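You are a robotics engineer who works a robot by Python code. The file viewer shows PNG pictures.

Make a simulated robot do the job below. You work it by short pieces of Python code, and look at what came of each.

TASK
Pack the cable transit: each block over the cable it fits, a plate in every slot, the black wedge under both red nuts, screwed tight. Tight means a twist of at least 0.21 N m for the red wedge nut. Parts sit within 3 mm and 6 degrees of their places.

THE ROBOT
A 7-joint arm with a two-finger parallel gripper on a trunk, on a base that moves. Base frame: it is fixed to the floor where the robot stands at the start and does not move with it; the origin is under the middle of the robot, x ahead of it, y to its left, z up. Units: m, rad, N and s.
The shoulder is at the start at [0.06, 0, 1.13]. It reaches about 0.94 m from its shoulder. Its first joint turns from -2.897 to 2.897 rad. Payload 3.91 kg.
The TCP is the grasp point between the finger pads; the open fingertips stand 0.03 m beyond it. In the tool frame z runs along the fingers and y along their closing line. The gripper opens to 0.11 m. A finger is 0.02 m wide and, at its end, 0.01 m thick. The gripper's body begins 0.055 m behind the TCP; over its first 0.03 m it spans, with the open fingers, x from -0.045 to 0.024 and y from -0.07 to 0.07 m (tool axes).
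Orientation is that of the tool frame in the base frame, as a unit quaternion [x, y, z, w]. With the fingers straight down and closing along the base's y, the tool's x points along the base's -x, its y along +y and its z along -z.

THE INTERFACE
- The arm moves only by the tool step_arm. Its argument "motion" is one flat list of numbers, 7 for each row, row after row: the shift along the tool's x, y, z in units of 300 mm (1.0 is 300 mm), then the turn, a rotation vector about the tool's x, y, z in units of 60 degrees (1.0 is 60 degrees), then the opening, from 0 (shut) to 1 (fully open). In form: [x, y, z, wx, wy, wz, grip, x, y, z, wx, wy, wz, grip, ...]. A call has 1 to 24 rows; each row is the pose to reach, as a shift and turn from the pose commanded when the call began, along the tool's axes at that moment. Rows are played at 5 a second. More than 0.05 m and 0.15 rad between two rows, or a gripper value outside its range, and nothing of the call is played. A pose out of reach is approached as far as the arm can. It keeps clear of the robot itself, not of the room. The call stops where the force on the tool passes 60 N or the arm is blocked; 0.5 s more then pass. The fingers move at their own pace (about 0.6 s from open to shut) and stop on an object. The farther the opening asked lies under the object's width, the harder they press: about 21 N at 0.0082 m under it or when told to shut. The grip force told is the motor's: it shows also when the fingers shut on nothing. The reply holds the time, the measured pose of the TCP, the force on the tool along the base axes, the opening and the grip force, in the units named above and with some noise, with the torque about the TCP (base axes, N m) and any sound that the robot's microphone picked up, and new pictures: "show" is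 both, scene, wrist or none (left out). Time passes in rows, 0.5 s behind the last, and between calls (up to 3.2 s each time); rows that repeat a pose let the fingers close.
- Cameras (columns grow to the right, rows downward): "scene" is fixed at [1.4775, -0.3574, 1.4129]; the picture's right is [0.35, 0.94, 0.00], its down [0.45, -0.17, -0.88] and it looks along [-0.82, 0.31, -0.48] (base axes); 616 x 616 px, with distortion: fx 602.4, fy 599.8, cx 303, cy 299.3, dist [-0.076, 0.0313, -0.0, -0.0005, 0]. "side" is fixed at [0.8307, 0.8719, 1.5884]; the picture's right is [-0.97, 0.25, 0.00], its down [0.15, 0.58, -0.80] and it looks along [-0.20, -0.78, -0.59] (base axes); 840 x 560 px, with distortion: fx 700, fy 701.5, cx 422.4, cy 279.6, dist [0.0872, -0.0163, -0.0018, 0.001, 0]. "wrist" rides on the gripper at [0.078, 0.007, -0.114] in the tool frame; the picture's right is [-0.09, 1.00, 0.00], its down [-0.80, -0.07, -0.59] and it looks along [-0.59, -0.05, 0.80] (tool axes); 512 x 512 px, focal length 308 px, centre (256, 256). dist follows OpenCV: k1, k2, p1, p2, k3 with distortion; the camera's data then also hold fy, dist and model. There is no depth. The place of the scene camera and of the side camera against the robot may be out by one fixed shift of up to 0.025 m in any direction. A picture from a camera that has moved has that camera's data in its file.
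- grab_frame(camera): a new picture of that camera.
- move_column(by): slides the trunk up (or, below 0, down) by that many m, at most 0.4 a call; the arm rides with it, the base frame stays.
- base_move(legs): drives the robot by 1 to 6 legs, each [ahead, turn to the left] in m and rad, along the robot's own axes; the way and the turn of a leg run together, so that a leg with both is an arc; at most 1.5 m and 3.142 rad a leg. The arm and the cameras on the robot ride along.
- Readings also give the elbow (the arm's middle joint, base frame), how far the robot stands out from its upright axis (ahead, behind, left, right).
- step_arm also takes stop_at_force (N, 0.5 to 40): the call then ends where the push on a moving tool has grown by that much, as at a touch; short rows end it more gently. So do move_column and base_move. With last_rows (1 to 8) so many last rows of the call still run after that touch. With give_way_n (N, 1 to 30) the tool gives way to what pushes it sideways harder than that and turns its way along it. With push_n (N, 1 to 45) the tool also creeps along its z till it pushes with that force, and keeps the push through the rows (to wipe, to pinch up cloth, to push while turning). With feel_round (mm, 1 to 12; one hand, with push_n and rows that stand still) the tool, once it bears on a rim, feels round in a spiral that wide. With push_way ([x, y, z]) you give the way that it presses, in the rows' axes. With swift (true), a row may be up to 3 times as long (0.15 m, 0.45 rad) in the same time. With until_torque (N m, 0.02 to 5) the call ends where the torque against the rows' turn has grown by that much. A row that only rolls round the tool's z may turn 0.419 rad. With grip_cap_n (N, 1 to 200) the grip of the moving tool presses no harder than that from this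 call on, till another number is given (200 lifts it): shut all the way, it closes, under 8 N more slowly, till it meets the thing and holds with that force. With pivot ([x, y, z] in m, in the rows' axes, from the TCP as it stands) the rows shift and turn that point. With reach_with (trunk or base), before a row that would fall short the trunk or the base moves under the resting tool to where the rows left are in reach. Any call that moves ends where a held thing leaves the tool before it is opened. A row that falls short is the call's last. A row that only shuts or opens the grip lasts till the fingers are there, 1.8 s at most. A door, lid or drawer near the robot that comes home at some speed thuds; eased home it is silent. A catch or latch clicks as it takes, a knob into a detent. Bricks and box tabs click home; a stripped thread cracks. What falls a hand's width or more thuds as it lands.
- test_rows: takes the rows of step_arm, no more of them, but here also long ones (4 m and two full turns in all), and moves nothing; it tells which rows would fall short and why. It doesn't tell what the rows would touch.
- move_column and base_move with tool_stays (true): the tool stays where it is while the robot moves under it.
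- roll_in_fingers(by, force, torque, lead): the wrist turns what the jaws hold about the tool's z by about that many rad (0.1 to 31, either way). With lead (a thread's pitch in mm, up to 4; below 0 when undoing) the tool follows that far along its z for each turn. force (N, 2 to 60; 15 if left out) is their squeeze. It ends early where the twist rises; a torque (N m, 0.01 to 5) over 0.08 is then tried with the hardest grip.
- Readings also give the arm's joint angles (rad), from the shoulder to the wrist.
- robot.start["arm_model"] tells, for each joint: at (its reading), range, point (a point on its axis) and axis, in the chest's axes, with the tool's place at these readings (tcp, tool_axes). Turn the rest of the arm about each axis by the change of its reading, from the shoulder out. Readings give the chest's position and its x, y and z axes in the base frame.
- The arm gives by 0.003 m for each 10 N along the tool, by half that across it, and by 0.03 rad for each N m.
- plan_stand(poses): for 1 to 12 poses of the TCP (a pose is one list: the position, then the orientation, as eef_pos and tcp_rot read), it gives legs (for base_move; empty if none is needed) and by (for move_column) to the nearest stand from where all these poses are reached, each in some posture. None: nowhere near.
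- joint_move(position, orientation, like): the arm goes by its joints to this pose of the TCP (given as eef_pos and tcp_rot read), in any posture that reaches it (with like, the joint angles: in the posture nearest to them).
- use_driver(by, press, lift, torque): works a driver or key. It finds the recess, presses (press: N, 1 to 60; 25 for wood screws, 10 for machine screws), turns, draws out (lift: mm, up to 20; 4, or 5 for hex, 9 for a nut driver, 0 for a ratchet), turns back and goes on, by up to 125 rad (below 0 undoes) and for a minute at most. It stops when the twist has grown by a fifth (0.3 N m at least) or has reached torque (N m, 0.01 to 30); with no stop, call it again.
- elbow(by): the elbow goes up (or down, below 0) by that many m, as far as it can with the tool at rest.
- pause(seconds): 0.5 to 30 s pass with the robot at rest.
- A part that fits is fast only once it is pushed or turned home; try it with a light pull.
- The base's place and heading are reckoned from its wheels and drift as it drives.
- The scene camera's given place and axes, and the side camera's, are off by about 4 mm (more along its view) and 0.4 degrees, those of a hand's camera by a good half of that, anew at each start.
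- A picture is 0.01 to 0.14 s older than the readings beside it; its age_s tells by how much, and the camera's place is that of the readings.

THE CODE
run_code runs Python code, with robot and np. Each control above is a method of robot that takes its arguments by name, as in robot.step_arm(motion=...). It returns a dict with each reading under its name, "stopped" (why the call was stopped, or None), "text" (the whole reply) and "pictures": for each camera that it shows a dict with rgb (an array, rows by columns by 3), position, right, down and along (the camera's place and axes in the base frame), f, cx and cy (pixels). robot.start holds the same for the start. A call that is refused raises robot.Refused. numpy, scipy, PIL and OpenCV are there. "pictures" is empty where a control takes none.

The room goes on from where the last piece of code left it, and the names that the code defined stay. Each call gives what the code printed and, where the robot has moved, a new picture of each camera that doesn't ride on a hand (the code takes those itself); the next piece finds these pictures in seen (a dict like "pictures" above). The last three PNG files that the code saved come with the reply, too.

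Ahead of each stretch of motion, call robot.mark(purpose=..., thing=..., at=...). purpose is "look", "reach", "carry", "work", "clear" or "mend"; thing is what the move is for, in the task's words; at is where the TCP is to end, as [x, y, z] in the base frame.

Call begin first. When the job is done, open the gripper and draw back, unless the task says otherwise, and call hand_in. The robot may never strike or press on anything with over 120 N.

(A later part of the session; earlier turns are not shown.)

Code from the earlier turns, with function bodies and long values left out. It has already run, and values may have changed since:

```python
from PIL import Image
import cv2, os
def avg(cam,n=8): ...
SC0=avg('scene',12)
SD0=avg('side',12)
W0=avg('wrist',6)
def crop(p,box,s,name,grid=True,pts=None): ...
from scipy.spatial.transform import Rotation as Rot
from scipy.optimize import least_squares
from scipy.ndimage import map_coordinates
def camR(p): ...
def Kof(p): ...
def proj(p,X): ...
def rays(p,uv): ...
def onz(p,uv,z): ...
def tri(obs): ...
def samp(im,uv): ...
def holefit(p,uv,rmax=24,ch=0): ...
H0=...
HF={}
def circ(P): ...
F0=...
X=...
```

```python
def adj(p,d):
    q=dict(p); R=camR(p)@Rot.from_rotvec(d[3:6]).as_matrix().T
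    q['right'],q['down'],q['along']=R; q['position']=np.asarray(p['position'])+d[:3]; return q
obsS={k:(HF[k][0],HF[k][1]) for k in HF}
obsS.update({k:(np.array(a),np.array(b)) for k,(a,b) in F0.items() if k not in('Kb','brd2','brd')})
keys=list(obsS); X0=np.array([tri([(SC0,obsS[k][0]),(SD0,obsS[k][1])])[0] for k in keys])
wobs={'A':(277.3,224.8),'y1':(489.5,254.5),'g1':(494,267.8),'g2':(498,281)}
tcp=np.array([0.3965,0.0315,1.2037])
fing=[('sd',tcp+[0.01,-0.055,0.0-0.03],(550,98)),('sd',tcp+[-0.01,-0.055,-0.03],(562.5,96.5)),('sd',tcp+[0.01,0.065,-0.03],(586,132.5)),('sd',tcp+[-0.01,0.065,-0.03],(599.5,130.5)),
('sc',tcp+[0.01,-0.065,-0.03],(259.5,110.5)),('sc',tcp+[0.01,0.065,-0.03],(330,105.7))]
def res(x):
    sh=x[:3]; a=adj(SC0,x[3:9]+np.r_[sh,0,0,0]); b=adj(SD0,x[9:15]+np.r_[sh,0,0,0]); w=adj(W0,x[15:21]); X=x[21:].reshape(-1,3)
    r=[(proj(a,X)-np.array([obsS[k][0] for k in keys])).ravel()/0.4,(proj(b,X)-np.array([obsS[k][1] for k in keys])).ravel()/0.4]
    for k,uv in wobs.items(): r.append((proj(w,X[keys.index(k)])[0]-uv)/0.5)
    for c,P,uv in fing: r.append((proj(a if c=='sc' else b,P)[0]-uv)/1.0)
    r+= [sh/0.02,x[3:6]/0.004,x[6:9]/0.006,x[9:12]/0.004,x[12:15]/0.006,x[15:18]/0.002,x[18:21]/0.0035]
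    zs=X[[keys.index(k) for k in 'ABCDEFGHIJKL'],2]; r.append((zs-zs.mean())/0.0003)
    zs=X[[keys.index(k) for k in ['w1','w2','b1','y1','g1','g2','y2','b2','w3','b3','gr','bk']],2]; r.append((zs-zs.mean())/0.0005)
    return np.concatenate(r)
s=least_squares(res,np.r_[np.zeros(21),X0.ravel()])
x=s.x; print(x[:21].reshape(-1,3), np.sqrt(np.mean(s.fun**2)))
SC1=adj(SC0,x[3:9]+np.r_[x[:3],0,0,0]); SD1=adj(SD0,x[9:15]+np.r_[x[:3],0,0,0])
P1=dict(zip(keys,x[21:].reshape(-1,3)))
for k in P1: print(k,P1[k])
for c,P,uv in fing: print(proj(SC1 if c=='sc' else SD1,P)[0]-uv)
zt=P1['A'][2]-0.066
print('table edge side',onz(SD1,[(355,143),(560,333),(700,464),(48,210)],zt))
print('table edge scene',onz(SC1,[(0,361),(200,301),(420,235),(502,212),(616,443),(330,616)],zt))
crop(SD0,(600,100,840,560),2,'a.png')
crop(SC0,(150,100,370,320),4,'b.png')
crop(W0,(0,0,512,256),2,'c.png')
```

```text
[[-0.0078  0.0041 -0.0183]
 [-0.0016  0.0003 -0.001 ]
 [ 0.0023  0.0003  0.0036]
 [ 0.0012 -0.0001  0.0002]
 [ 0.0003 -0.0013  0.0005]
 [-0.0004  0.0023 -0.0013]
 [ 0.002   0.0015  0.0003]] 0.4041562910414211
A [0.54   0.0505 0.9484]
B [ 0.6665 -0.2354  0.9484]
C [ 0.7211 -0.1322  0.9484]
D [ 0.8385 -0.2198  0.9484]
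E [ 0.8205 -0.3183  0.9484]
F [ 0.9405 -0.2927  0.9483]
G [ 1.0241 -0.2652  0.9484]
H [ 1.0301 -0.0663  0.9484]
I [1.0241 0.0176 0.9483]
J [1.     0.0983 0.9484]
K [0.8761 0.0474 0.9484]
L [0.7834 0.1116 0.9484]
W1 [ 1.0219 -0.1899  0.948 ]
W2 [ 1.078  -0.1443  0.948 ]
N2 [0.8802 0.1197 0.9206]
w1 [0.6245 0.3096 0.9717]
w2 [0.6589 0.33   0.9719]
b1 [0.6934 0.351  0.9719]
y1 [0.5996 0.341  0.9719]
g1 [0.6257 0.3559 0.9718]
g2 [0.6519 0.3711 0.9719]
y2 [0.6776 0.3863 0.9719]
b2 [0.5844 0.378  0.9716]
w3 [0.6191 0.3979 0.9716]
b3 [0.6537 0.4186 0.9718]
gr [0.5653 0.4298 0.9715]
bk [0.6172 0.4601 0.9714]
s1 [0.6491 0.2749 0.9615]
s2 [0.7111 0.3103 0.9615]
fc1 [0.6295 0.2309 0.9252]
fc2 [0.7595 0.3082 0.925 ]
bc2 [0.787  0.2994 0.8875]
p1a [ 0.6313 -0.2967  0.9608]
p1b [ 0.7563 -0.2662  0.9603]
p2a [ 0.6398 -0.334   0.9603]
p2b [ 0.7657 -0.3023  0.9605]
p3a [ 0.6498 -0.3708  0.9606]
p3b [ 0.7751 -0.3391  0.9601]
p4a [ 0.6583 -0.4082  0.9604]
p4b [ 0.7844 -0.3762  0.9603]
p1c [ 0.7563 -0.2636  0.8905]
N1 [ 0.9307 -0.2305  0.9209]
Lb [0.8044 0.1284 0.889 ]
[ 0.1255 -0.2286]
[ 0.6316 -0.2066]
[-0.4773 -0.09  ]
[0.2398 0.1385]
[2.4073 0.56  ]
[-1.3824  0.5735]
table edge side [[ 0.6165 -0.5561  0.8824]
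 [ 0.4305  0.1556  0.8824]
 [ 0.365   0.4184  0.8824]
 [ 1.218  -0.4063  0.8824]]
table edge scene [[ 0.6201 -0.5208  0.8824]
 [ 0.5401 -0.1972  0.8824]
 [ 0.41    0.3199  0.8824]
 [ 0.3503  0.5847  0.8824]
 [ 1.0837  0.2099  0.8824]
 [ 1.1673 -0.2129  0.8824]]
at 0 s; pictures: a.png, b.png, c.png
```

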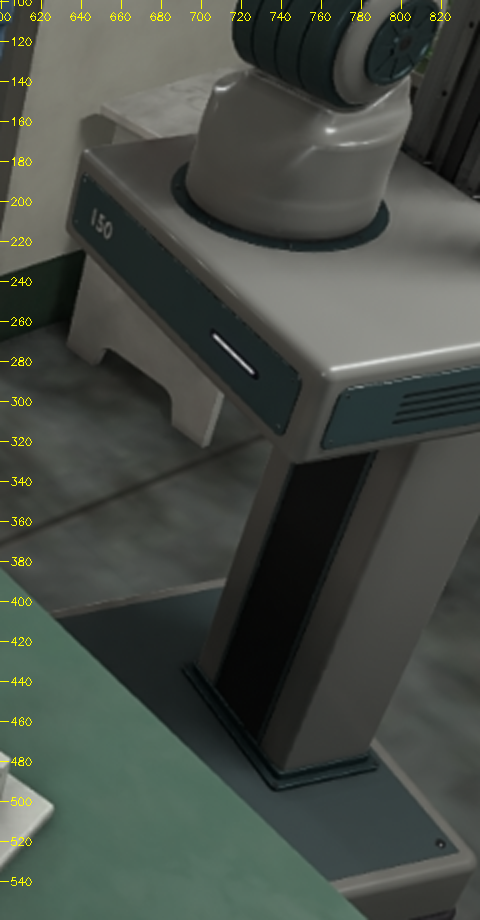

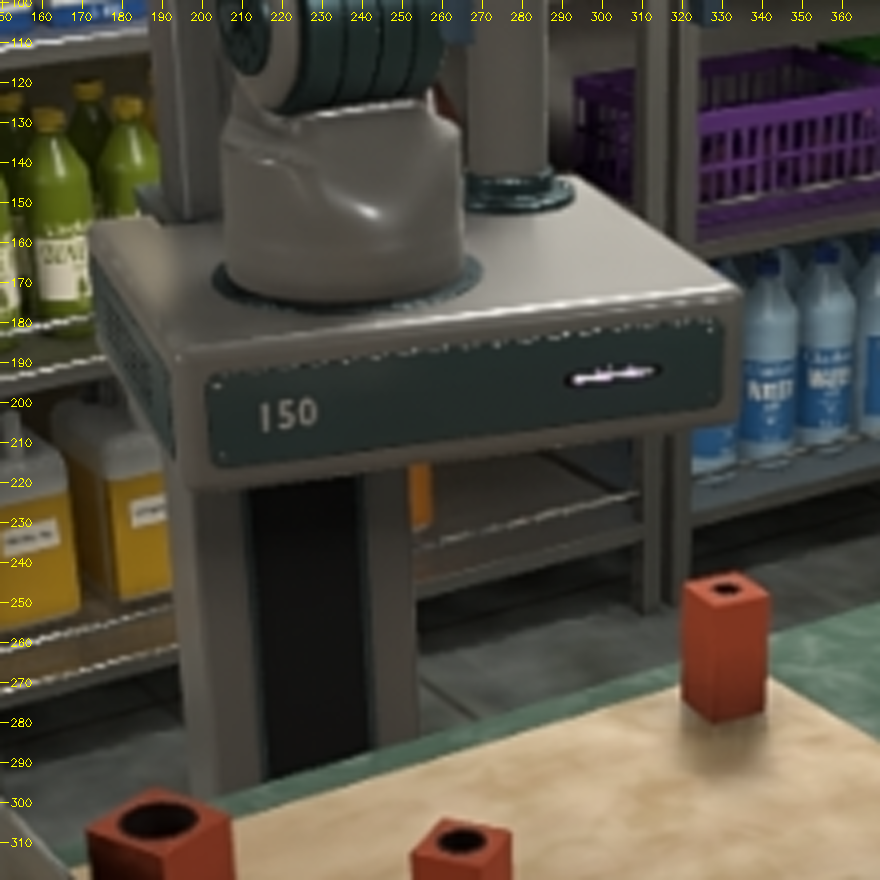

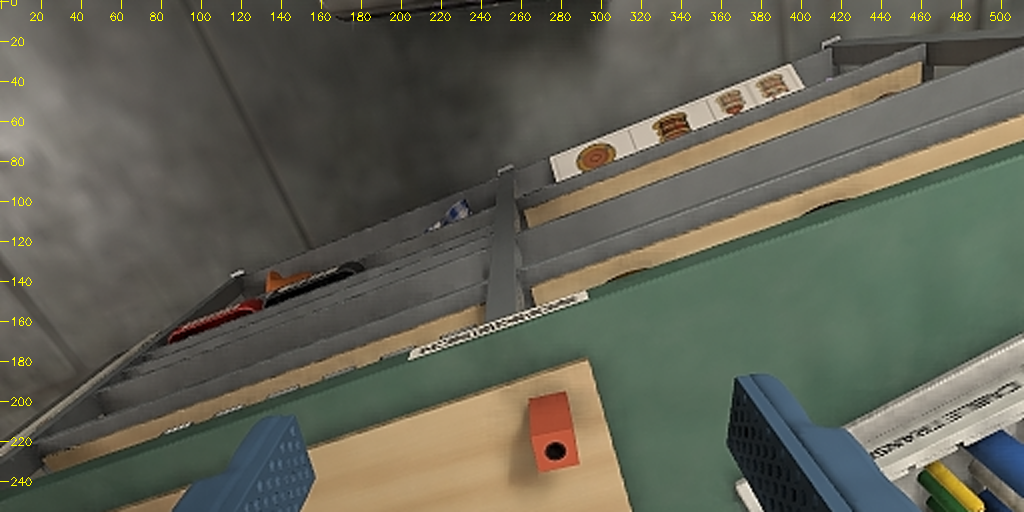

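```python
W1=adj(W0,x[15:21])
ang=np.radians(14.5); U=np.array([np.cos(ang),np.sin(ang),0]); V=np.array([-np.sin(ang),np.cos(ang),0])
def uv_(P): P=np.atleast_2d(P); return np.c_[P@U,P@V,P[:,2]]
print('feet',uv_(onz(W1,[(252,85),(118,137),(415,21)],0.0)))
print('table edge',uv_(onz(W1,[(20,238),(330,138),(500,80)],0.8824)))
print('base front',onz(W1,[(180,9),(240,4),(290,1)],0.15),onz(W1,[(180,9),(240,4),(290,1)],0.25))
print('base corners side',[onz(SD1,[(832,527),(712,388),(625,407),(765,545)],z) for z in (0.2,0.25,0.3)])
print('stool',onz(SD1,[(634,277),(702,322),(568,268),(590,278)],0.0))
print('shelves behind',onz(SC1,[(135,305),(441,228),(30,345)],0.0))
def Rtool(yaw,tilt=0.0):
    # yaw: heading of the tool's -x (deg); tilt: fingers lean toward that heading (deg)
    return Rot.from_euler('z',yaw,degrees=True)*Rot.from_euler('y',180-tilt,degrees=True)
print(Rtool(0).as_quat(),Rtool(0,20).as_matrix())
poses=[list(P1[k]+[0,0,0.015])+list(Rtool(10).as_quat()) for k in 'GIJ']+[list(P1['bk']+[0,0,0.1])+list(Rtool(30).as_quat())]
try: print(robot.plan_stand(poses=poses)['text'])
except Exception as e: print(e)
poses=[list(P1[k]+[0,0,0.015])+list(Rtool(10,20).as_quat()) for k in 'GIJ']+[list(P1['bk']+[0,0,0.1])+list(Rtool(30).as_quat())]
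try: print(robot.plan_stand(poses=poses)['text'])
except Exception as e: print(e)

# generic edge tools
def edge_search(im,P,N,rng=3.0,step=0.2):
    # im float HxWx3, P pixel points, N unit normals; returns offset along N and strength
    t=np.arange(-rng-1,rng+1+1e-6,step); T=np.c_[-N[:,1],N[:,0]]
    prof=0
    for o in(-0.7,0,0.7):
        Q=P[:,None,:]+t[None,:,None]*N[:,None,:]+o*T[:,None,:]
        prof=prof+np.stack([samp(im[...,c],Q) for c in range(3)],-1)/3
    k=int(round(0.8/step)); g=np.linalg.norm(prof[:,2*k:]-prof[:,:-2*k],axis=2); tt=t[k:-k]
    gw=g*np.exp(-0.5*(tt/(rng*1.0))**2)
    j=gw.argmax(1); off=np.zeros(len(P)); st=g[np.arange(len(P)),j]
    for i in range(len(P)):
        a=max(0,j[i]-6); b=min(len(tt),j[i]+7); w=np.clip(g[i,a:b]-0.6*st[i],0,None); off[i]=(w*tt[a:b]).sum()/max(w.sum(),1e-9)
    st[(j==0)|(j==len(tt)-1)]=0
    return off,st
def fim(p): return p['f32'] if 'f32' in p else p['rgb'].astype(float)
def box_edges(c,R,dims,campos,n=10,skip_bottom=False):
    # c: centre of top face; returns sample points & tangents of visible edges
    a,b,h=dims; loc=np.array([[a/2,b/2],[-a/2,b/2],[-a/2,-b/2],[a/2,-b/2]])
    top=c+np.c_[loc,np.zeros(4)]@R.T; bot=c+np.c_[loc,-h*np.ones(4)]@R.T
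    nr=np.array([[0,1,0],[-1,0,0],[0,-1,0],[1,0,0]])@R.T
    vis=[np.dot(campos-top[i],nr[i])>0 for i in range(4)]
    E=[]
    for i in range(4):
        j=(i+1)%4; E.append((i,j))
        if vis[i] and not skip_bottom: E.append((4+i,4+j))
        if vis[i] or vis[i-1]: E.append((i,4+i))
    return np.r_[top,bot],E
def draw_box(c,p,Vv,E,box,s,col=(0,255,255)):
    q=(proj(p,Vv)-box[:2]+0.5)*s
    for i,j in E: cv2.line(c,tuple(q[i].round().astype(int)),tuple(q[j].round().astype(int)),col,1,cv2.LINE_AA)
SZ=dict(A=.03,B=.04,C=.03,D=.03,E=.06,F=.04,G=.04,H=.03,I=.06,J=.04,K=.04,L=.04)
def Rz(a): return Rot.from_euler('z',a,degrees=True).as_matrix()
def edge_score(p,Vv,E):
    im=fim(p); sc=0
    for i,j in E:
        s=np.linspace(0.12,0.88,10)[:,None]; q=proj(p,Vv[i]*(1-s)+Vv[j]*s); d=q[-1]-q[0]; d/=np.linalg.norm(d); n=np.array([-d[1],d[0]])
        g=np.stack([samp(im[...,c],q+n)-samp(im[...,c],q-n) for c in range(3)],-1); sc+=np.sqrt(np.linalg.norm(g,axis=1)).mean()
    return sc/len(E)
YAW={}
for k in SZ:
    ys=np.arange(-45,45,1.0); sc=[sum(edge_score(p,*box_edges(P1[k],Rz(y),(SZ[k]-0.0005,SZ[k]-0.0005,0.06),p['position'])) for p in(SC1,SD1)) for y in ys]
    YAW[k]=ys[np.argmax(sc)]
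print(YAW)
for p,box,nm in((SC1,np.array((100,230,540,545)),'a.png'),(SD1,np.array((90,150,500,390)),'b.png')):
    s=3; c=cv2.resize(p['rgb'][box[1]:box[3],box[0]:box[2]],None,fx=s,fy=s,interpolation=cv2.INTER_CUBIC).copy()
    for k in SZ: draw_box(c,p,*box_edges(P1[k],Rz(YAW[k]),(SZ[k]-.0005,SZ[k]-.0005,0.06),p['position']),box,s)
    Image.fromarray(c).save(nm)
```

```text
feet [[ 0.4759 -0.1115  0.    ]
 [ 0.4684 -0.698   0.    ]
 [ 0.4812  0.4768  0.    ]]
table edge [[ 0.4535 -0.5097  0.8824]
 [ 0.4669  0.0138  0.8824]
 [ 0.4686  0.2257  0.8824]]
base front [[ 0.2533 -0.1787  0.15  ]
 [ 0.2575 -0.0006  0.15  ]
 [ 0.2636  0.1459  0.15  ]] [[ 0.2589 -0.16    0.25  ]
 [ 0.2628  0.0029  0.25  ]
 [ 0.2684  0.1367  0.25  ]]
base corners side [array([[-0.2692,  0.1781,  0.2   ],
       [-0.2617, -0.2521,  0.2   ],
       [-0.0056, -0.2438,  0.2   ],
       [-0.1032,  0.1846,  0.2   ]]), array([[-0.2293,  0.2036,  0.25  ],
       [-0.222 , -0.211 ,  0.25  ],
       [ 0.0246, -0.2029,  0.25  ],
       [-0.0694,  0.2098,  0.25  ]]), array([[-0.1894,  0.229 ,  0.3   ],
       [-0.1824, -0.1698,  0.3   ],
       [ 0.0549, -0.162 ,  0.3   ],
       [-0.0355,  0.235 ,  0.3   ]])]
stool [[-0.4689 -0.9984  0.    ]
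 [-0.5659 -0.7041  0.    ]
 [-0.2551 -1.1136  0.    ]
 [-0.3082 -1.0333  0.    ]]
shelves behind [[-1.1302 -0.227   0.    ]
 [-1.4704  1.6622  0.    ]
 [-0.93   -0.6949  0.    ]]
[0. 1. 0. 0.] [[-0.9397  0.      0.342 ]
 [ 0.      1.      0.    ]
 [-0.342   0.     -0.9397]]
legs: None
by: None
legs: None
by: None
{'A': np.float64(8.0), 'B': np.float64(37.0), 'C': np.float64(-41.0), 'D': np.float64(37.0), 'E': np.float64(4.0), 'F': np.float64(20.0), 'G': np.float64(-39.0), 'H': np.float64(-19.0), 'I': np.float64(-39.0), 'J': np.float64(-32.0), 'K': np.float64(-17.0), 'L': np.float64(-5.0)}
at 0 s; pictures: scene, side, a.png, b.png
```

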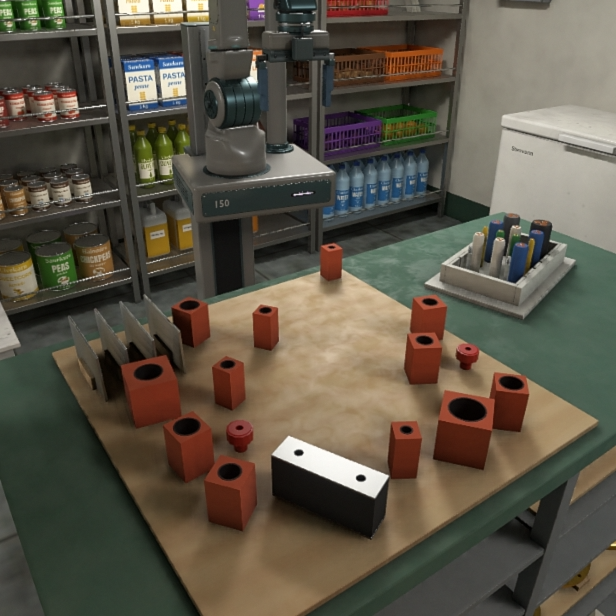

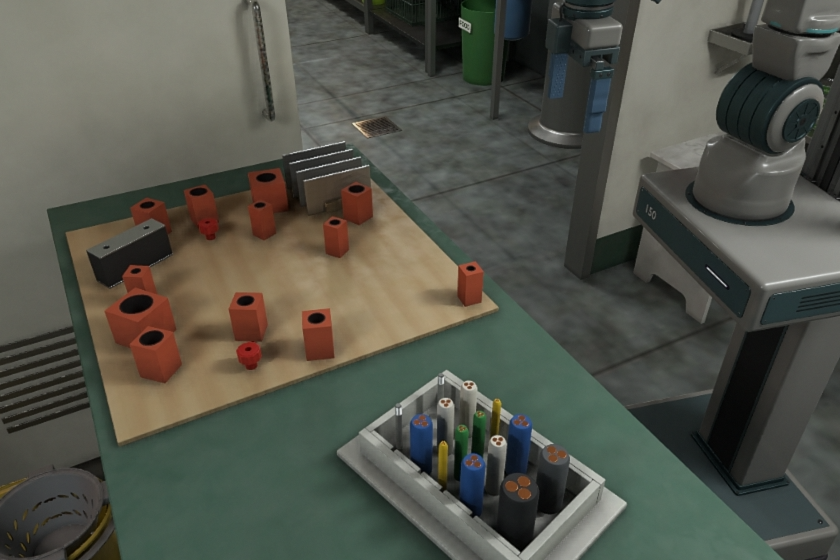

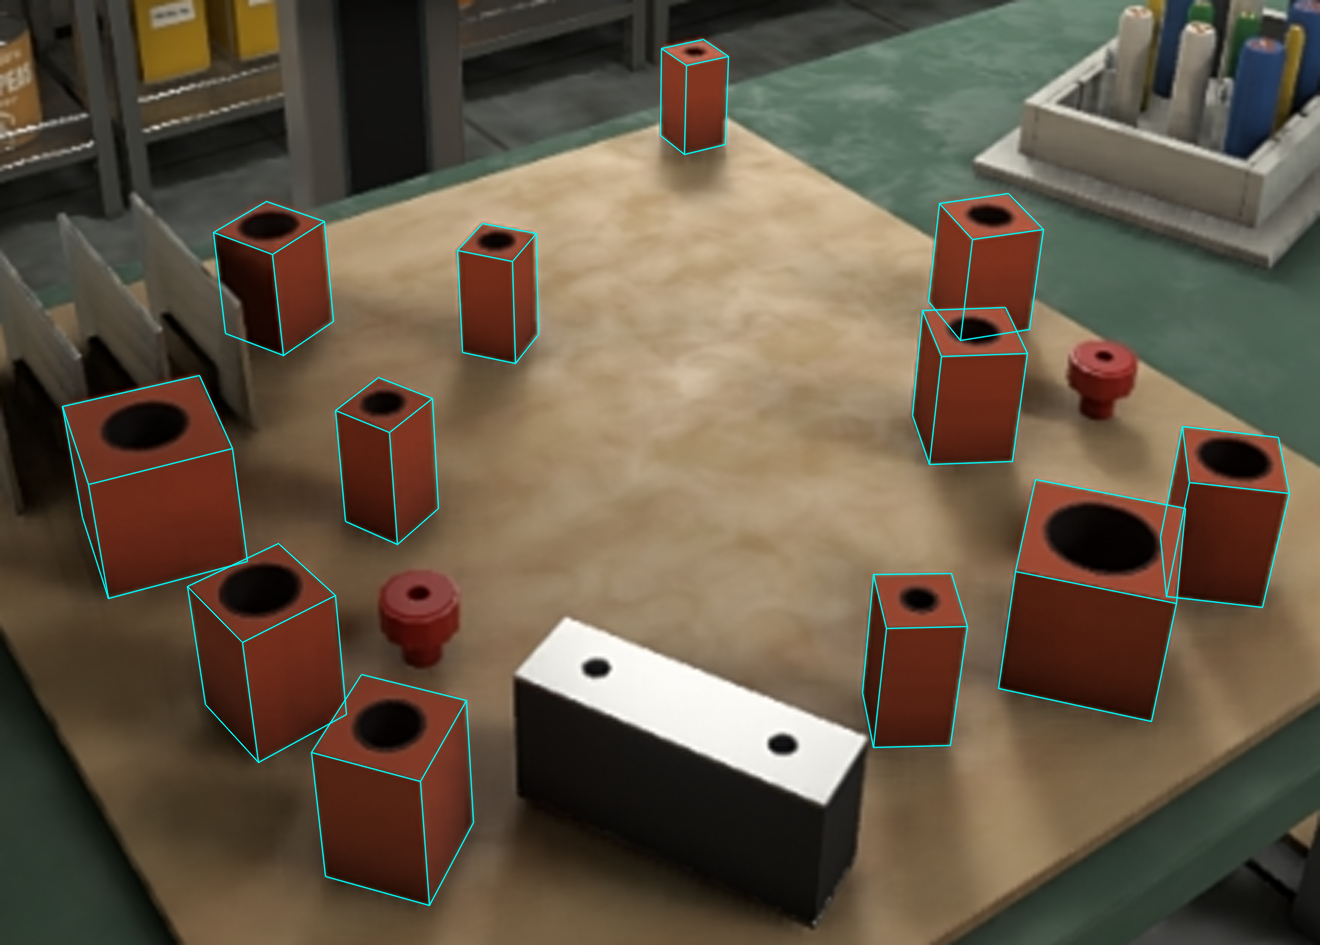

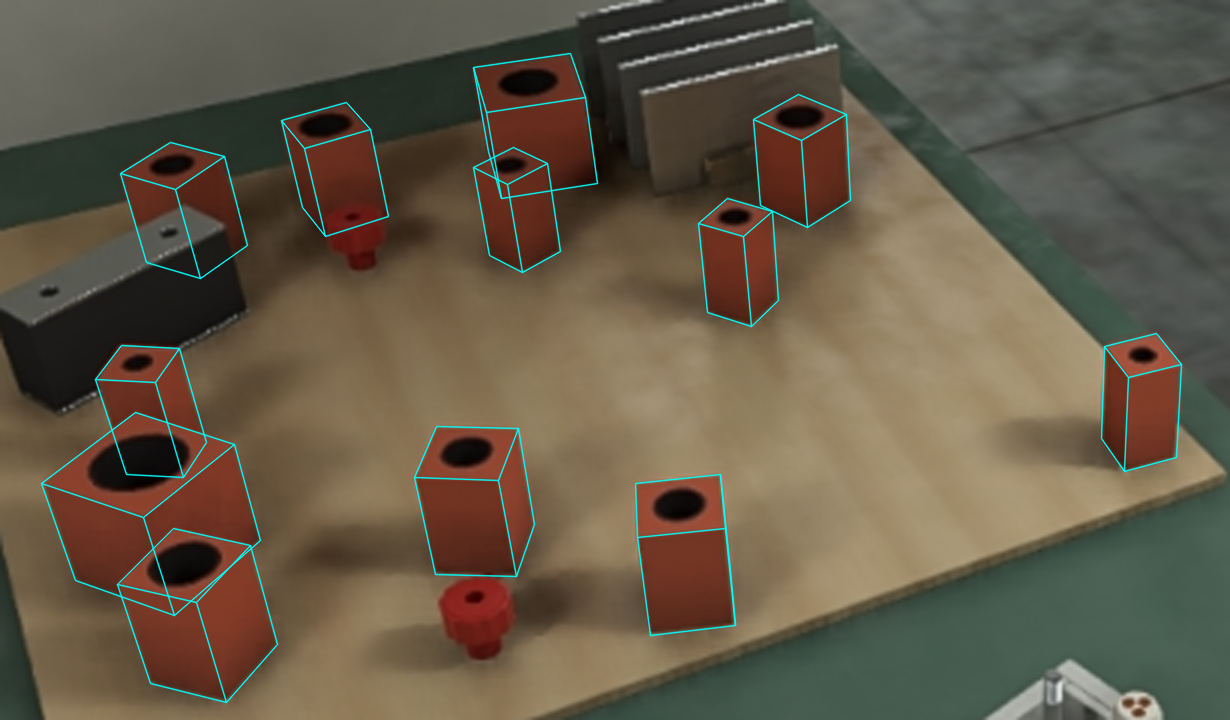

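```python
def sim_legs(legs):
    p=np.zeros(2);h=0;mx=-1
    for d,t in legs:
        for i in range(200):
            h+=t/400; p=p+d/200*np.array([np.cos(h),np.sin(h)]); h+=t/400
            for c in((.25,.22),(.25,-.22),(-.25,.22),(-.25,-.22),(.1,.258),(.1,-.258)):
                q=p+np.array([[np.cos(h),-np.sin(h)],[np.sin(h),np.cos(h)]])@c; mx=max(mx,q@U[:2])
    return p,h,mx
legs=[[0,-np.radians(72-14.5)],[0.066,0],[0.18*np.radians(72),np.radians(72)]]
p,h,mx=sim_legs(legs); print(p,np.degrees(h),mx,p@U[:2],p@V[:2])
end=np.r_[p+Rz(np.degrees(h))[:2,:2]@[0.398,0.031],1.2035]
robot.mark(purpose='reach',thing='blocks on the board',at=[float(v) for v in end])
r=robot.base_move(legs=[[float(a),float(b)] for a,b in legs]); print(r['text'])
Wb=avg('wrist',4); Image.fromarray(Wb['rgb']).resize((1024,1024),Image.BICUBIC).save('a.png')
print({a:b for a,b in Wb.items() if a not in('rgb','f32')})
```

```text
[ 0.2323 -0.1332] 14.50000000000079 0.44476499359069716 0.19158557615874783 -0.1871468756800902
time: 6.7
eef_pos: [0.6121, 0.0001, 1.2038]
tcp_rot: [-0.127, 0.992, 0.0, -0.001]
contact_force: [0.5, 0.3, -0.2]
moment: [0.0, -0.01, -0.01]
finger_gap: 0.1102
finger_force: 0.1
joint angles: [-0.215, -0.093, -0.113, 2.066, -0.012, 1.168, 0.106]
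elbow: [0.2974, -0.121, 1.5125]
trunk travel left (down, up): [-0.575, 0.035]
robot x, y, heading: [0.2356, -0.1325, 0.256]
stands out: [0.443, 0.256, 0.258, 0.258]
chest position: [0.235, -0.1318, 1.1294]
chest axes: [[0.9672, 0.2539, 0.0], [-0.2539, 0.9672, 0.0], [0.0, 0.0, 1.0]]
{'position': array([ 0.536 , -0.0131,  1.3189]), 'right': array([-0.1678,  0.9858,  0.0008]), 'down': array([0.7942, 0.1347, 0.5925]), 'along': array([ 0.5839,  0.1   , -0.8056]), 'f': 308.1, 'cx': 256.0, 'cy': 256.0, 'age_s': 0.045}
at 7 s; pictures: scene, side, a.png
```

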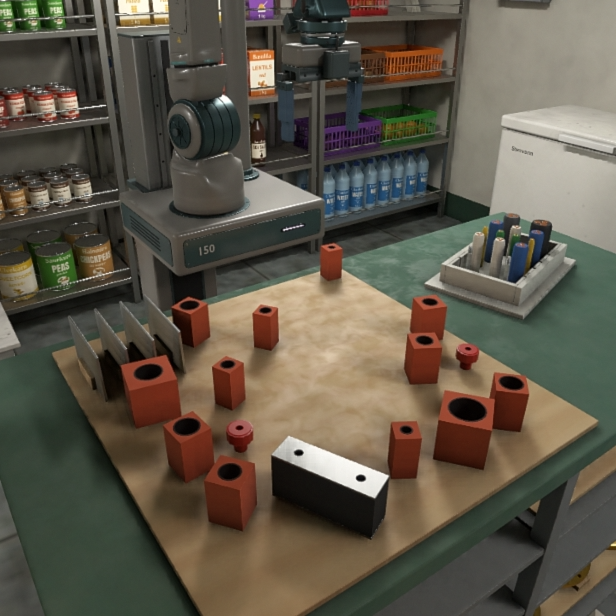

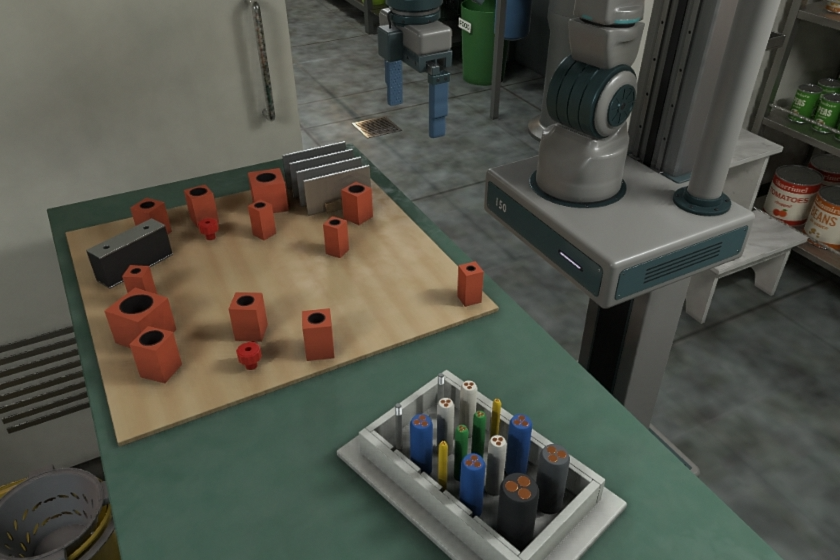

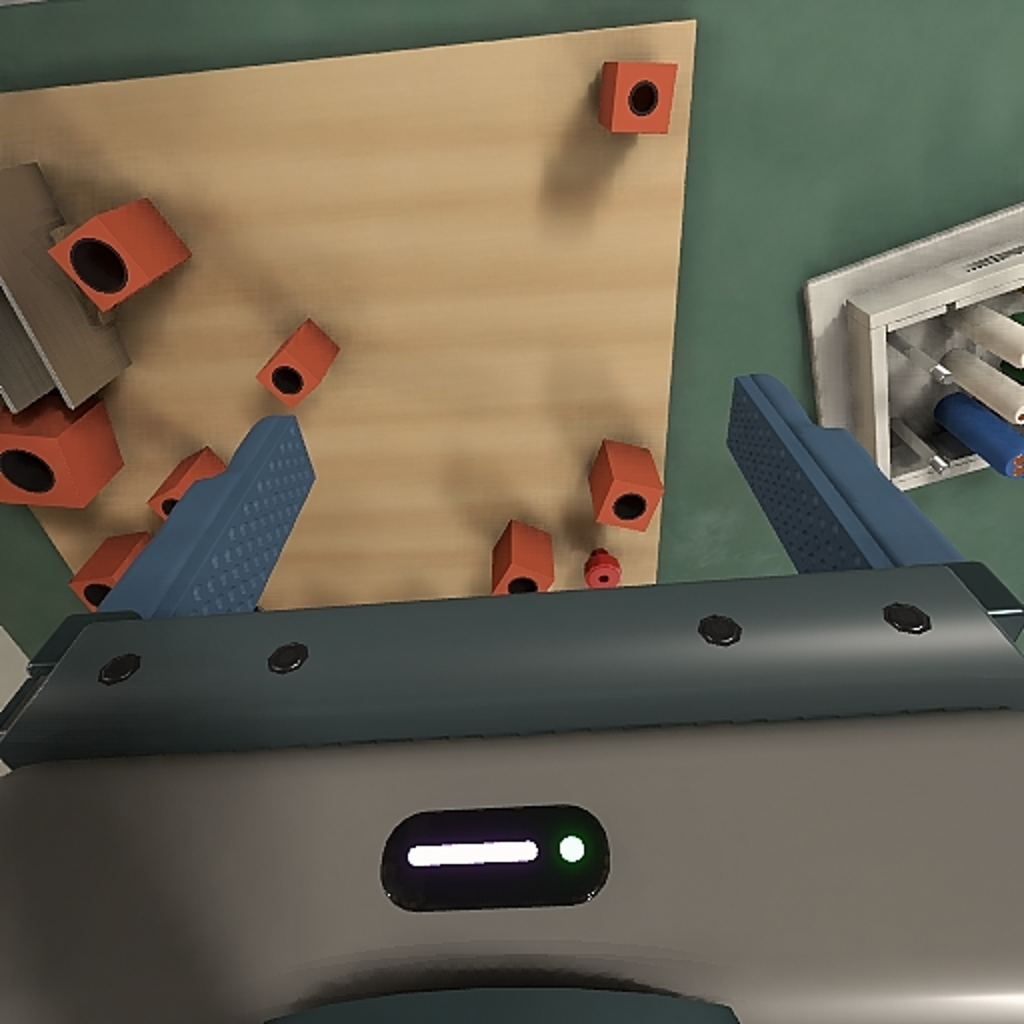

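```python
LAST=r
for i in range(3):
    p=robot.grab_frame(camera='wrist')['pictures']['wrist']; print(p['position'],p['along'],p['right'],p['age_s'],np.abs(p['rgb'].astype(float)-Wb['f32']).mean())
print(open('now.json').read()[:1500])
wb={}
for k,uv in {'A':(322,48.5),'B':(49.5,132),'C':(143.5,190),'L':(314.5,253),'E':(13,235)}.items():
    c,pts,e=holefit(Wb,uv); 
    X=onz(Wb,pts,P1[k][2]); cc,rr=circ(X); wb[k]=proj(Wb,np.r_[cc,P1[k][2]])[0]
    print(k,c,wb[k],proj(Wb,P1[k])[0],(cc-P1[k][:2])*1000,rr*2000)
for k,uv in {'N2':(302,289),'s1':(474,188),'s2':(473,234),'fc1':(436,158),'p1b':(36,204)}.items():
    print(k,proj(Wb,P1[k])[0],(onz(Wb,uv,P1[k][2])[0]-P1[k])*1000)
crop(Wb,(280,10,360,80),12,'a.png')
crop(Wb,(392,100,512,260),7,'b.png')
crop(Wb,(0,70,180,260),6,'c.png')
```

```text
[ 0.536  -0.0131  1.3189] [ 0.5839  0.1    -0.8056] [-0.1678  0.9858  0.0008] 0.045 0.8321736653645834
[ 0.536  -0.0131  1.3189] [ 0.5839  0.1    -0.8056] [-0.1678  0.9858  0.0008] 0.045 5.122018178304036
[ 0.536  -0.0131  1.3189] [ 0.5839  0.1    -0.8056] [-0.1678  0.9858  0.0008] 0.045 12.302498499552408
{"scene": "pics/041_scene", "side": "pics/041_side"}
A [321.2284  48.8127] [321.2153  48.9371] [317.8836  47.5991] [0.5118 3.5985] 14.662970420010073
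B [ 49.011  132.3779] [ 49.1462 132.7299] [ 45.0475 128.5469] [4.0452 3.5916] 30.564277748541226
C [143.257  189.6997] [143.2813 189.8013] [139.8662 186.8741] [3.3758 4.1272] 19.388541185880413
L [314.3831 252.9211] [314.3693 253.0236] [310.8883 251.8078] [1.2817 5.6913] 24.09605588520819
E [ 11.9635 234.6988] [ 12.2301 234.9899] [  8.3961 231.3821] [5.4911 3.5551] 36.94216720223569
N2 [297.9486 287.818 ] [1.5104 7.6445 0.    ]
s1 [468.9986 189.0804] [-2.3537  5.2968  0.    ]
s2 [466.8796 234.7948] [-2.5827  7.5356  0.    ]
fc1 [430.639  157.9078] [-1.0447  6.8605  0.    ]
p1b [ 30.7794 199.7774] [5.1599 5.0698 0.    ]
at 7 s; pictures: a.png, b.png, c.png
```

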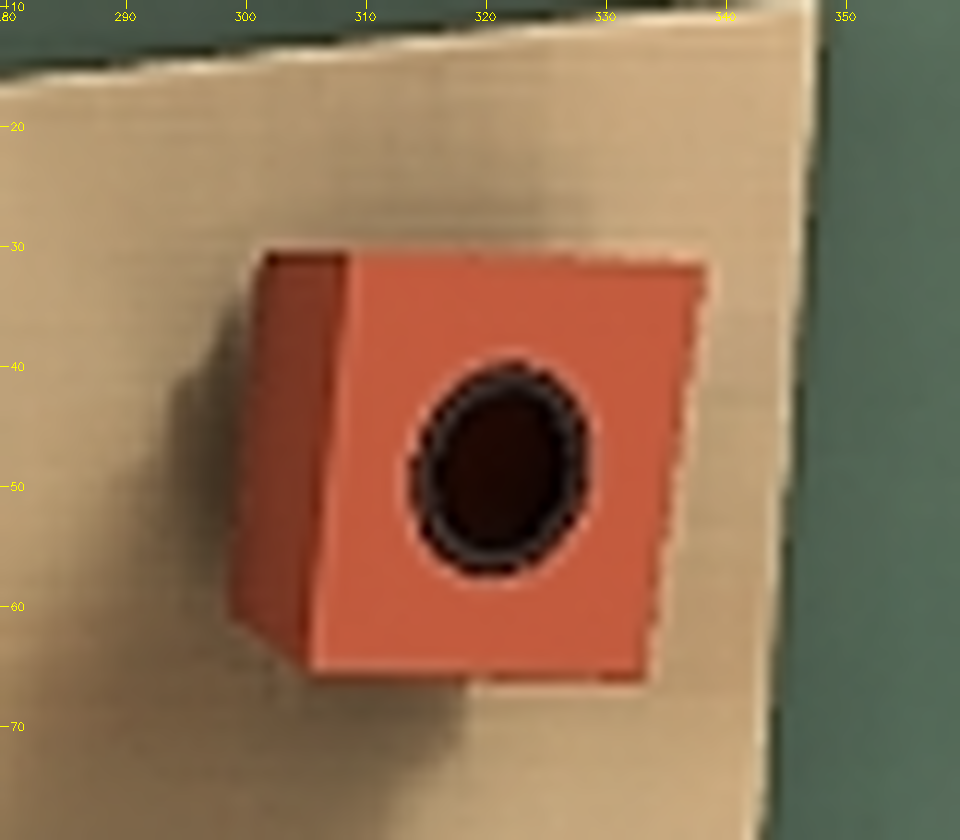

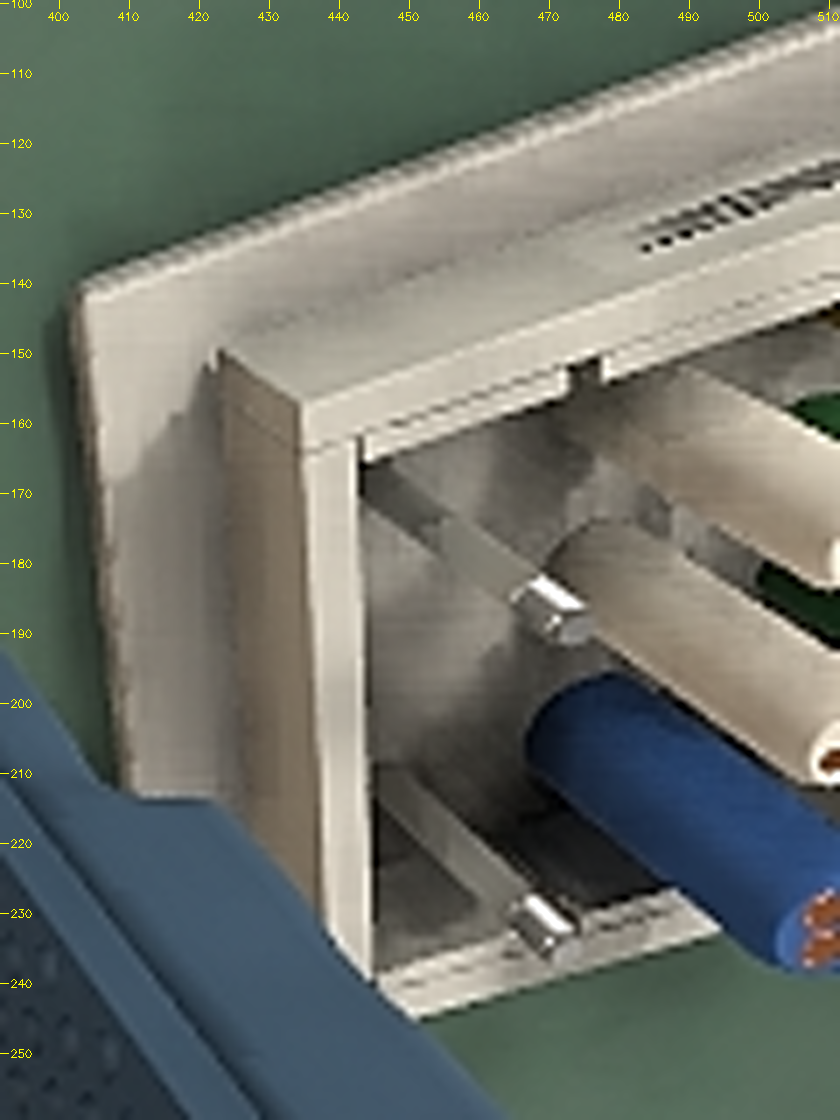

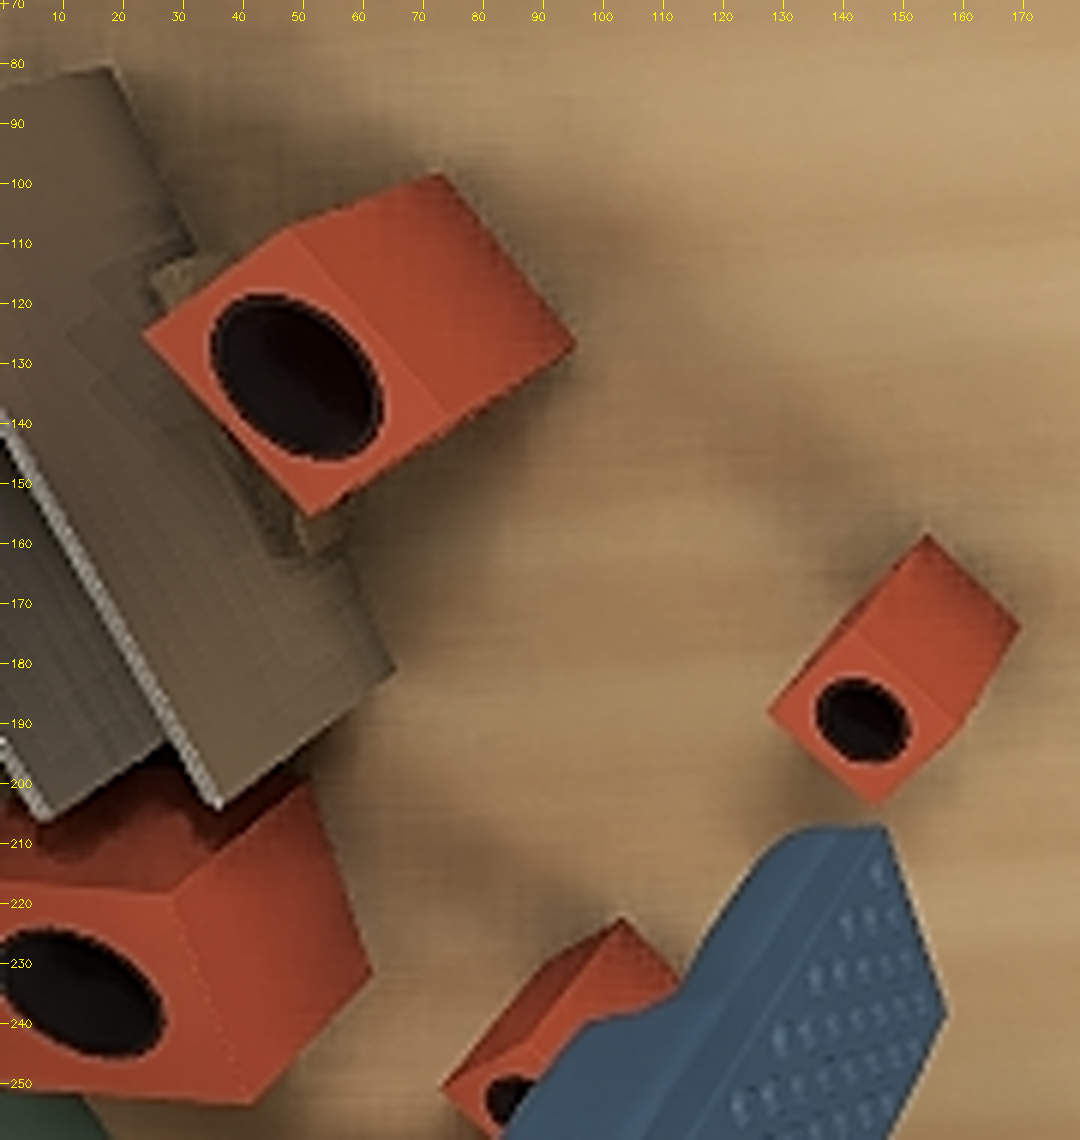

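```python
wb.update({'s1':np.array((473.6,188.6)),'s2':np.array((472.3,234.2)),'fc1':np.array((434.8,157.8)),'p1b':np.array((35.8,203.6))})
wt={'A':.3,'B':.3,'C':.3,'L':.3,'E':.8,'s1':.8,'s2':.8,'fc1':.7,'p1b':.7}
c0=np.array([0.7,0,0.95])
def T2(X,t): return (np.asarray(X)-c0)@Rot.from_rotvec([0,0,t[3]]).as_matrix().T+c0+t[:3]
def res2(t):
    w=adj(Wb,t[4:10])
    return np.concatenate([(proj(w,T2(P1[k],t))[0]-wb[k])/wt[k] for k in wb]+[[t[2]/0.003],t[4:7]/0.002,t[7:10]/0.0035])
s2=least_squares(res2,np.zeros(10)); t2=s2.x; print(t2,np.degrees(t2[3]),s2.fun.round(1))
P={k:T2(v,t2) for k,v in P1.items()}
def movecam(p,t):
    q=dict(p); R=camR(p)@Rot.from_rotvec([0,0,t[3]]).as_matrix().T; q['right'],q['down'],q['along']=R; q['position']=T2(p['position'],t); return q
SC=movecam(SC1,t2); SD=movecam(SD1,t2)
for k in YAW: YAW[k]=YAW[k]+np.degrees(t2[3])
cab=['w1','w2','b1','y1','g1','g2','y2','b2','w3','b3','gr','bk']
A_=dict(w1=-40,w2=0,b1=40,y1=-45,g1=-15,g2=15,y2=45,b2=-40,w3=0,b3=40,gr=-30,bk=30)
mid=np.array([P['w2'],(P['g1']+P['g2'])/2,P['w3'],(P['gr']+P['bk'])/2,(P['s1']+P['s2'])/2])
d=mid[3]-mid[4]; psi=np.degrees(np.arctan2(d[1],d[0]))-90; print('psi',psi,[np.degrees(np.arctan2(*(P[b]-P[a])[1::-1])) for a,b in(('w1','b1'),('y1','y2'),('b2','b3'),('gr','bk'),('s1','s2'),('fc1','fc2'))])
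O=P['w2'].copy()
for k in cab+['s1','s2','fc1','fc2','bc2']: print(k,((P[k]-O)@Rz(psi)*1000).round(1))
print(O)
CMD=[np.array(LAST['eef_pos']),Rtool(np.degrees(0.2567))]
def rows_for(poses,cmd=None):
    p0,R0=cmd or CMD; out=[]
    for p,R,g in poses:
        out+=list(R0.inv().apply(np.asarray(p)-p0)/0.3)+list((R0.inv()*R).as_rotvec()/np.radians(60))+[g]
    return [float(v) for v in out]
def grasp_tcp(top,R,g): # fingertips' middle g below the top face
    return np.asarray(top)+[0,0,-g]-0.03*R.apply([0,0,1])
sh=np.array([0.235+0.058,-0.1318+0.015,1.13])
for k in SZ:
    rad=np.degrees(np.arctan2(*(P[k]-sh)[1::-1])); y=YAW[k]+90*round((rad-YAW[k])/90)
    out=[]
    for tl in(0,15,20,25):
        R=Rtool(y,tl); t=grasp_tcp(P[k],R,0.014); out.append(round(np.linalg.norm(t+[0,0,0.08]-0.205*R.apply([0,0,1])-sh),3))
    print(k,P[k],'rad',round(rad),'yaw',round(y,1),out)
R=Rtool(psi); print(robot.test_rows(motion=rows_for([(P['bk']+[0,0,0.12],R,0.5),(P['bk']+[0,0,0.01],R,0.5)]))['text'])
R=Rtool(YAW['I']+90,20); print(robot.test_rows(motion=rows_for([(grasp_tcp(P['I'],R,-0.07),R,0.5),(grasp_tcp(P['I'],R,0.014),R,0.5)]))['text'])
R=Rtool(39.7,22); print(robot.test_rows(motion=rows_for([(grasp_tcp((P['W1']+P['W2'])/2,R,-0.07),R,0.5),(grasp_tcp((P['W1']+P['W2'])/2,R,0.014),R,0.5)]))['text'])
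```

```text
[ 0.0009  0.0047  0.0011  0.01   -0.      0.     -0.0005 -0.0001  0.0004 -0.    ] 0.5708669821650677 [-0.6  0.1 -0.5 -0.2  0.8 -0.3  1.2 -0.2  1.   0.2  0.1  0.4 -0.8  0.7 -0.2  0.2 -0.9  0.   0.4 -0.   0.  -0.3 -0.   0.1 -0. ]
psi 30.821650276369567 [np.float64(31.594943040433556), np.float64(30.771851685299797), np.float64(30.96710612644758), np.float64(30.860400594811427), np.float64(30.32921855560009), np.float64(31.313864453148057)]
w1 [-40.   -0.3  -0.2]
w2 [0. 0. 0.]
b1 [40.3  0.8  0. ]
y1 [-45.7  39.4  -0. ]
g1 [-15.6  39.2  -0.1]
g2 [14.7 39.1  0.1]
y2 [44.5 39.3  0.1]
b2 [-40.2  79.   -0.2]
w3 [-0.2 78.7 -0.2]
b3 [40.1 79.2 -0. ]
gr [-30.6 133.4  -0.4]
bk [ 29.6 133.4  -0.5]
s1 [-36.2 -42.6 -10.4]
s2 [ 35.2 -43.3 -10.3]
fc1 [-75.3 -70.7 -46.7]
fc2 [ 75.9 -69.4 -46.9]
bc2 [ 95.2 -90.9 -84.4]
[0.6565 0.3342 0.973 ]
A [0.5404 0.0535 0.9495] rad 35 yaw 8.6 [np.float64(0.324), np.float64(0.272), np.float64(0.254), np.float64(0.237)]
B [ 0.6698 -0.231   0.9495] rad -17 yaw -52.4 [np.float64(0.412), np.float64(0.364), np.float64(0.348), np.float64(0.333)]
C [ 0.7233 -0.1273  0.9495] rad -1 yaw -40.4 [np.float64(0.447), np.float64(0.401), np.float64(0.386), np.float64(0.372)]
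D [ 0.8416 -0.2137  0.9495] rad -10 yaw -52.4 [np.float64(0.57), np.float64(0.526), np.float64(0.512), np.float64(0.498)]
E [ 0.8245 -0.3124  0.9495] rad -20 yaw 4.6 [np.float64(0.579), np.float64(0.524), np.float64(0.506), np.float64(0.488)]
F [ 0.9443 -0.2857  0.9495] rad -15 yaw 20.6 [np.float64(0.684), np.float64(0.634), np.float64(0.618), np.float64(0.602)]
G [ 1.0277 -0.2573  0.9495] rad -11 yaw -38.4 [np.float64(0.758), np.float64(0.704), np.float64(0.686), np.float64(0.669)]
H [ 1.0317 -0.0584  0.9495] rad 5 yaw -18.4 [np.float64(0.751), np.float64(0.695), np.float64(0.676), np.float64(0.658)]
I [1.0248 0.0255 0.9494] rad 11 yaw 51.6 [np.float64(0.755), np.float64(0.709), np.float64(0.695), np.float64(0.68)]
J [0.9999 0.1059 0.9495] rad 17 yaw 58.6 [np.float64(0.751), np.float64(0.705), np.float64(0.691), np.float64(0.677)]
K [0.8766 0.0538 0.9495] rad 16 yaw -16.4 [np.float64(0.62), np.float64(0.569), np.float64(0.552), np.float64(0.536)]
L [0.7832 0.1171 0.9495] rad 26 yaw -4.4 [np.float64(0.556), np.float64(0.504), np.float64(0.487), np.float64(0.47)]
every row is in reach
every row is in reach
every row is in reach
at 7 s; pictures: scene, side
```

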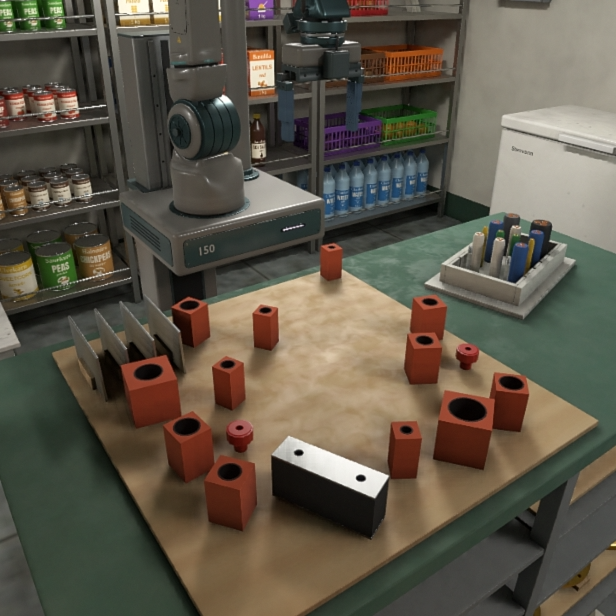

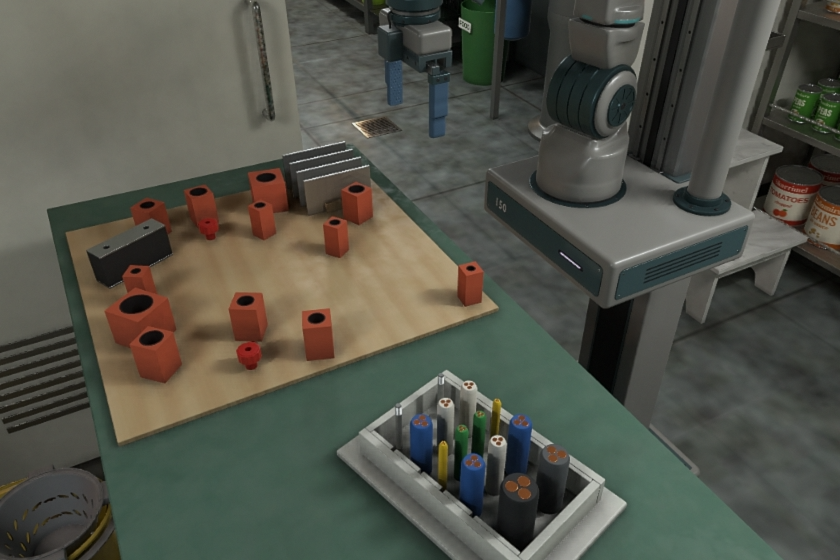

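```python
from scipy.spatial.transform import Slerp
import pickle
LOG=[]; PICS=[]
GRIP=[1.0]
def rounded(pts,rad):
    pts=[np.asarray(p,float) for p in pts]; out=[pts[0]]
    for i in range(1,len(pts)-1):
        a,b,c=pts[i-1],pts[i],pts[i+1]; r1,r2=rad[i-1]
        la=np.linalg.norm(a-b); lc=np.linalg.norm(c-b)
        r1=min(r1,la*(0.98 if i==1 else 0.49)); r2=min(r2,lc*(0.98 if i==len(pts)-2 else 0.49))
        s=b+(a-b)/la*r1; e=b+(c-b)/lc*r2
        for t in np.linspace(0,1,30): out.append((1-t)**2*s+2*t*(1-t)*b+t*t*e)
    out.append(pts[-1]); return np.array(out)
def plan(pts,rad,R1,g1,turn=(0.15,0.85),gwin=(0.2,0.7),vmax=0.044,v0=0.016,v1=0.008,acc=0.014,nmax=24):
    p0,R0=CMD; path=rounded([p0]+list(pts),rad); s=np.r_[0,np.cumsum(np.linalg.norm(np.diff(path,axis=0),axis=1))]; L=s[-1]
    rv=(R0.inv()*R1).as_rotvec()
    for n in range(2,60):
        i=np.arange(n); st=np.minimum(vmax,np.minimum(v0+acc*i,v1+acc*(n-1-i)))
        if st.sum()<L: continue
        ss=np.cumsum(st)*L/st.sum(); f=np.clip((ss/L-turn[0])/(turn[1]-turn[0]),0,1); f=0.5*f+0.5*(3*f**2-2*f**3)
        if np.max(np.diff(np.r_[0,f]))*np.linalg.norm(rv)<0.142: break
    gf=np.clip((ss/L-gwin[0])/(gwin[1]-gwin[0]),0,1)
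    return [(np.array([np.interp(a,s,path[:,j]) for j in range(3)]),R0*Rot.from_rotvec(rv*b),float(g1 if c>0 else GRIP[0])) for a,b,c in zip(ss,f,gf)]
def ypr(R):
    M=R.as_matrix(); yaw=np.degrees(np.arctan2(-M[0,1],M[1,1])); z=Rz(yaw).T@M[:,2]
    return np.array([yaw,np.degrees(np.arctan2(z[0],-z[2])),np.degrees(np.arcsin(M[2,1]))])
def run(poses,quiet=False,**kw):
    global LAST
    assert len(poses)<=24,len(poses)
    r=robot.step_arm(motion=rows_for(poses),**kw); LAST=r
    pm=np.array(r['eef_pos']); Rm=Rot.from_quat(r['tcp_rot'])
    CMD[0],CMD[1]=np.array(poses[-1][0]),poses[-1][1]; GRIP[0]=poses[-1][2]
    LOG.append((CMD[0].copy(),CMD[1],{k:v for k,v in r.items() if k!='pictures'}))
    if not quiet: print('t',r['time'],'n',len(poses),'stop',r['stopped'],'pos',pm,'err mm',((pm-CMD[0])*1000).round(1),'rot err deg',np.degrees((Rm*CMD[1].inv()).as_rotvec()).round(2),'F',r['contact_force'],'M',r['moment'],'gap',r['finger_gap'],r['finger_force'])
    extra=[l for l in r['text'].split('\n') if not any(l.startswith(a) for a in('time','eef_pos','tcp_rot','contact_force','moment','finger_','joint a','elbow','trunk t','robot x','stands','chest'))]
    if extra: print('   ',extra)
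    return r
def snap(tag):
    p=dict(robot.grab_frame(camera='wrist')['pictures']['wrist']); p['tag']=tag; p['cmd']=(CMD[0].copy(),CMD[1]); p['meas']=(np.array(LAST['eef_pos']),Rot.from_quat(LAST['tcp_rot'])); p['q']=LAST['joint angles']; p['gap']=LAST['finger_gap']; PICS.append(p); return p
def fl(v): return [round(float(a),4) for a in v]
G_=0.014
k='E'; R=Rtool(YAW[k]); gp=grasp_tcp(P[k],R,G_); pre=gp+[0,0,0.05]
robot.mark(purpose='reach',thing='large block for the grey cable',at=fl(gp))
ps=plan([pre+[0,0,0.07],pre],[(0.15,0.06)],R,(SZ[k]+0.026)/0.11,turn=(0,0.8))
r=run(ps); print(r['joint angles'],r['chest position'])
p=snap('preE')
c=cv2.resize(p['rgb'],None,fx=2,fy=2,interpolation=cv2.INTER_CUBIC).copy()
for kk in 'EFDG': draw_box(c,p,*box_edges(P[kk],Rz(YAW[kk]),(SZ[kk]-.0005,SZ[kk]-.0005,0.06),p['position']),np.array([0,0]),2)
Image.fromarray(c).save('a.png')
```

```text
t 9.7 n 13 stop None pos [ 0.8254 -0.3123  1.0157] err mm [0.9 0.1 0.2] rot err deg [ 0.11  0.   -0.1 ] F [0.2, 0.2, 1.2] M [0.0, 0.01, 0.0] gap 0.086 0.0
    ["joints allow a turn about the tool's z of: [4.189, -3.316]"]
[0.391, 0.696, -0.326, 1.552, 0.26, 0.939, -0.623] [0.235, -0.1319, 1.1294]
at 10 s; pictures: scene, side, a.png
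```

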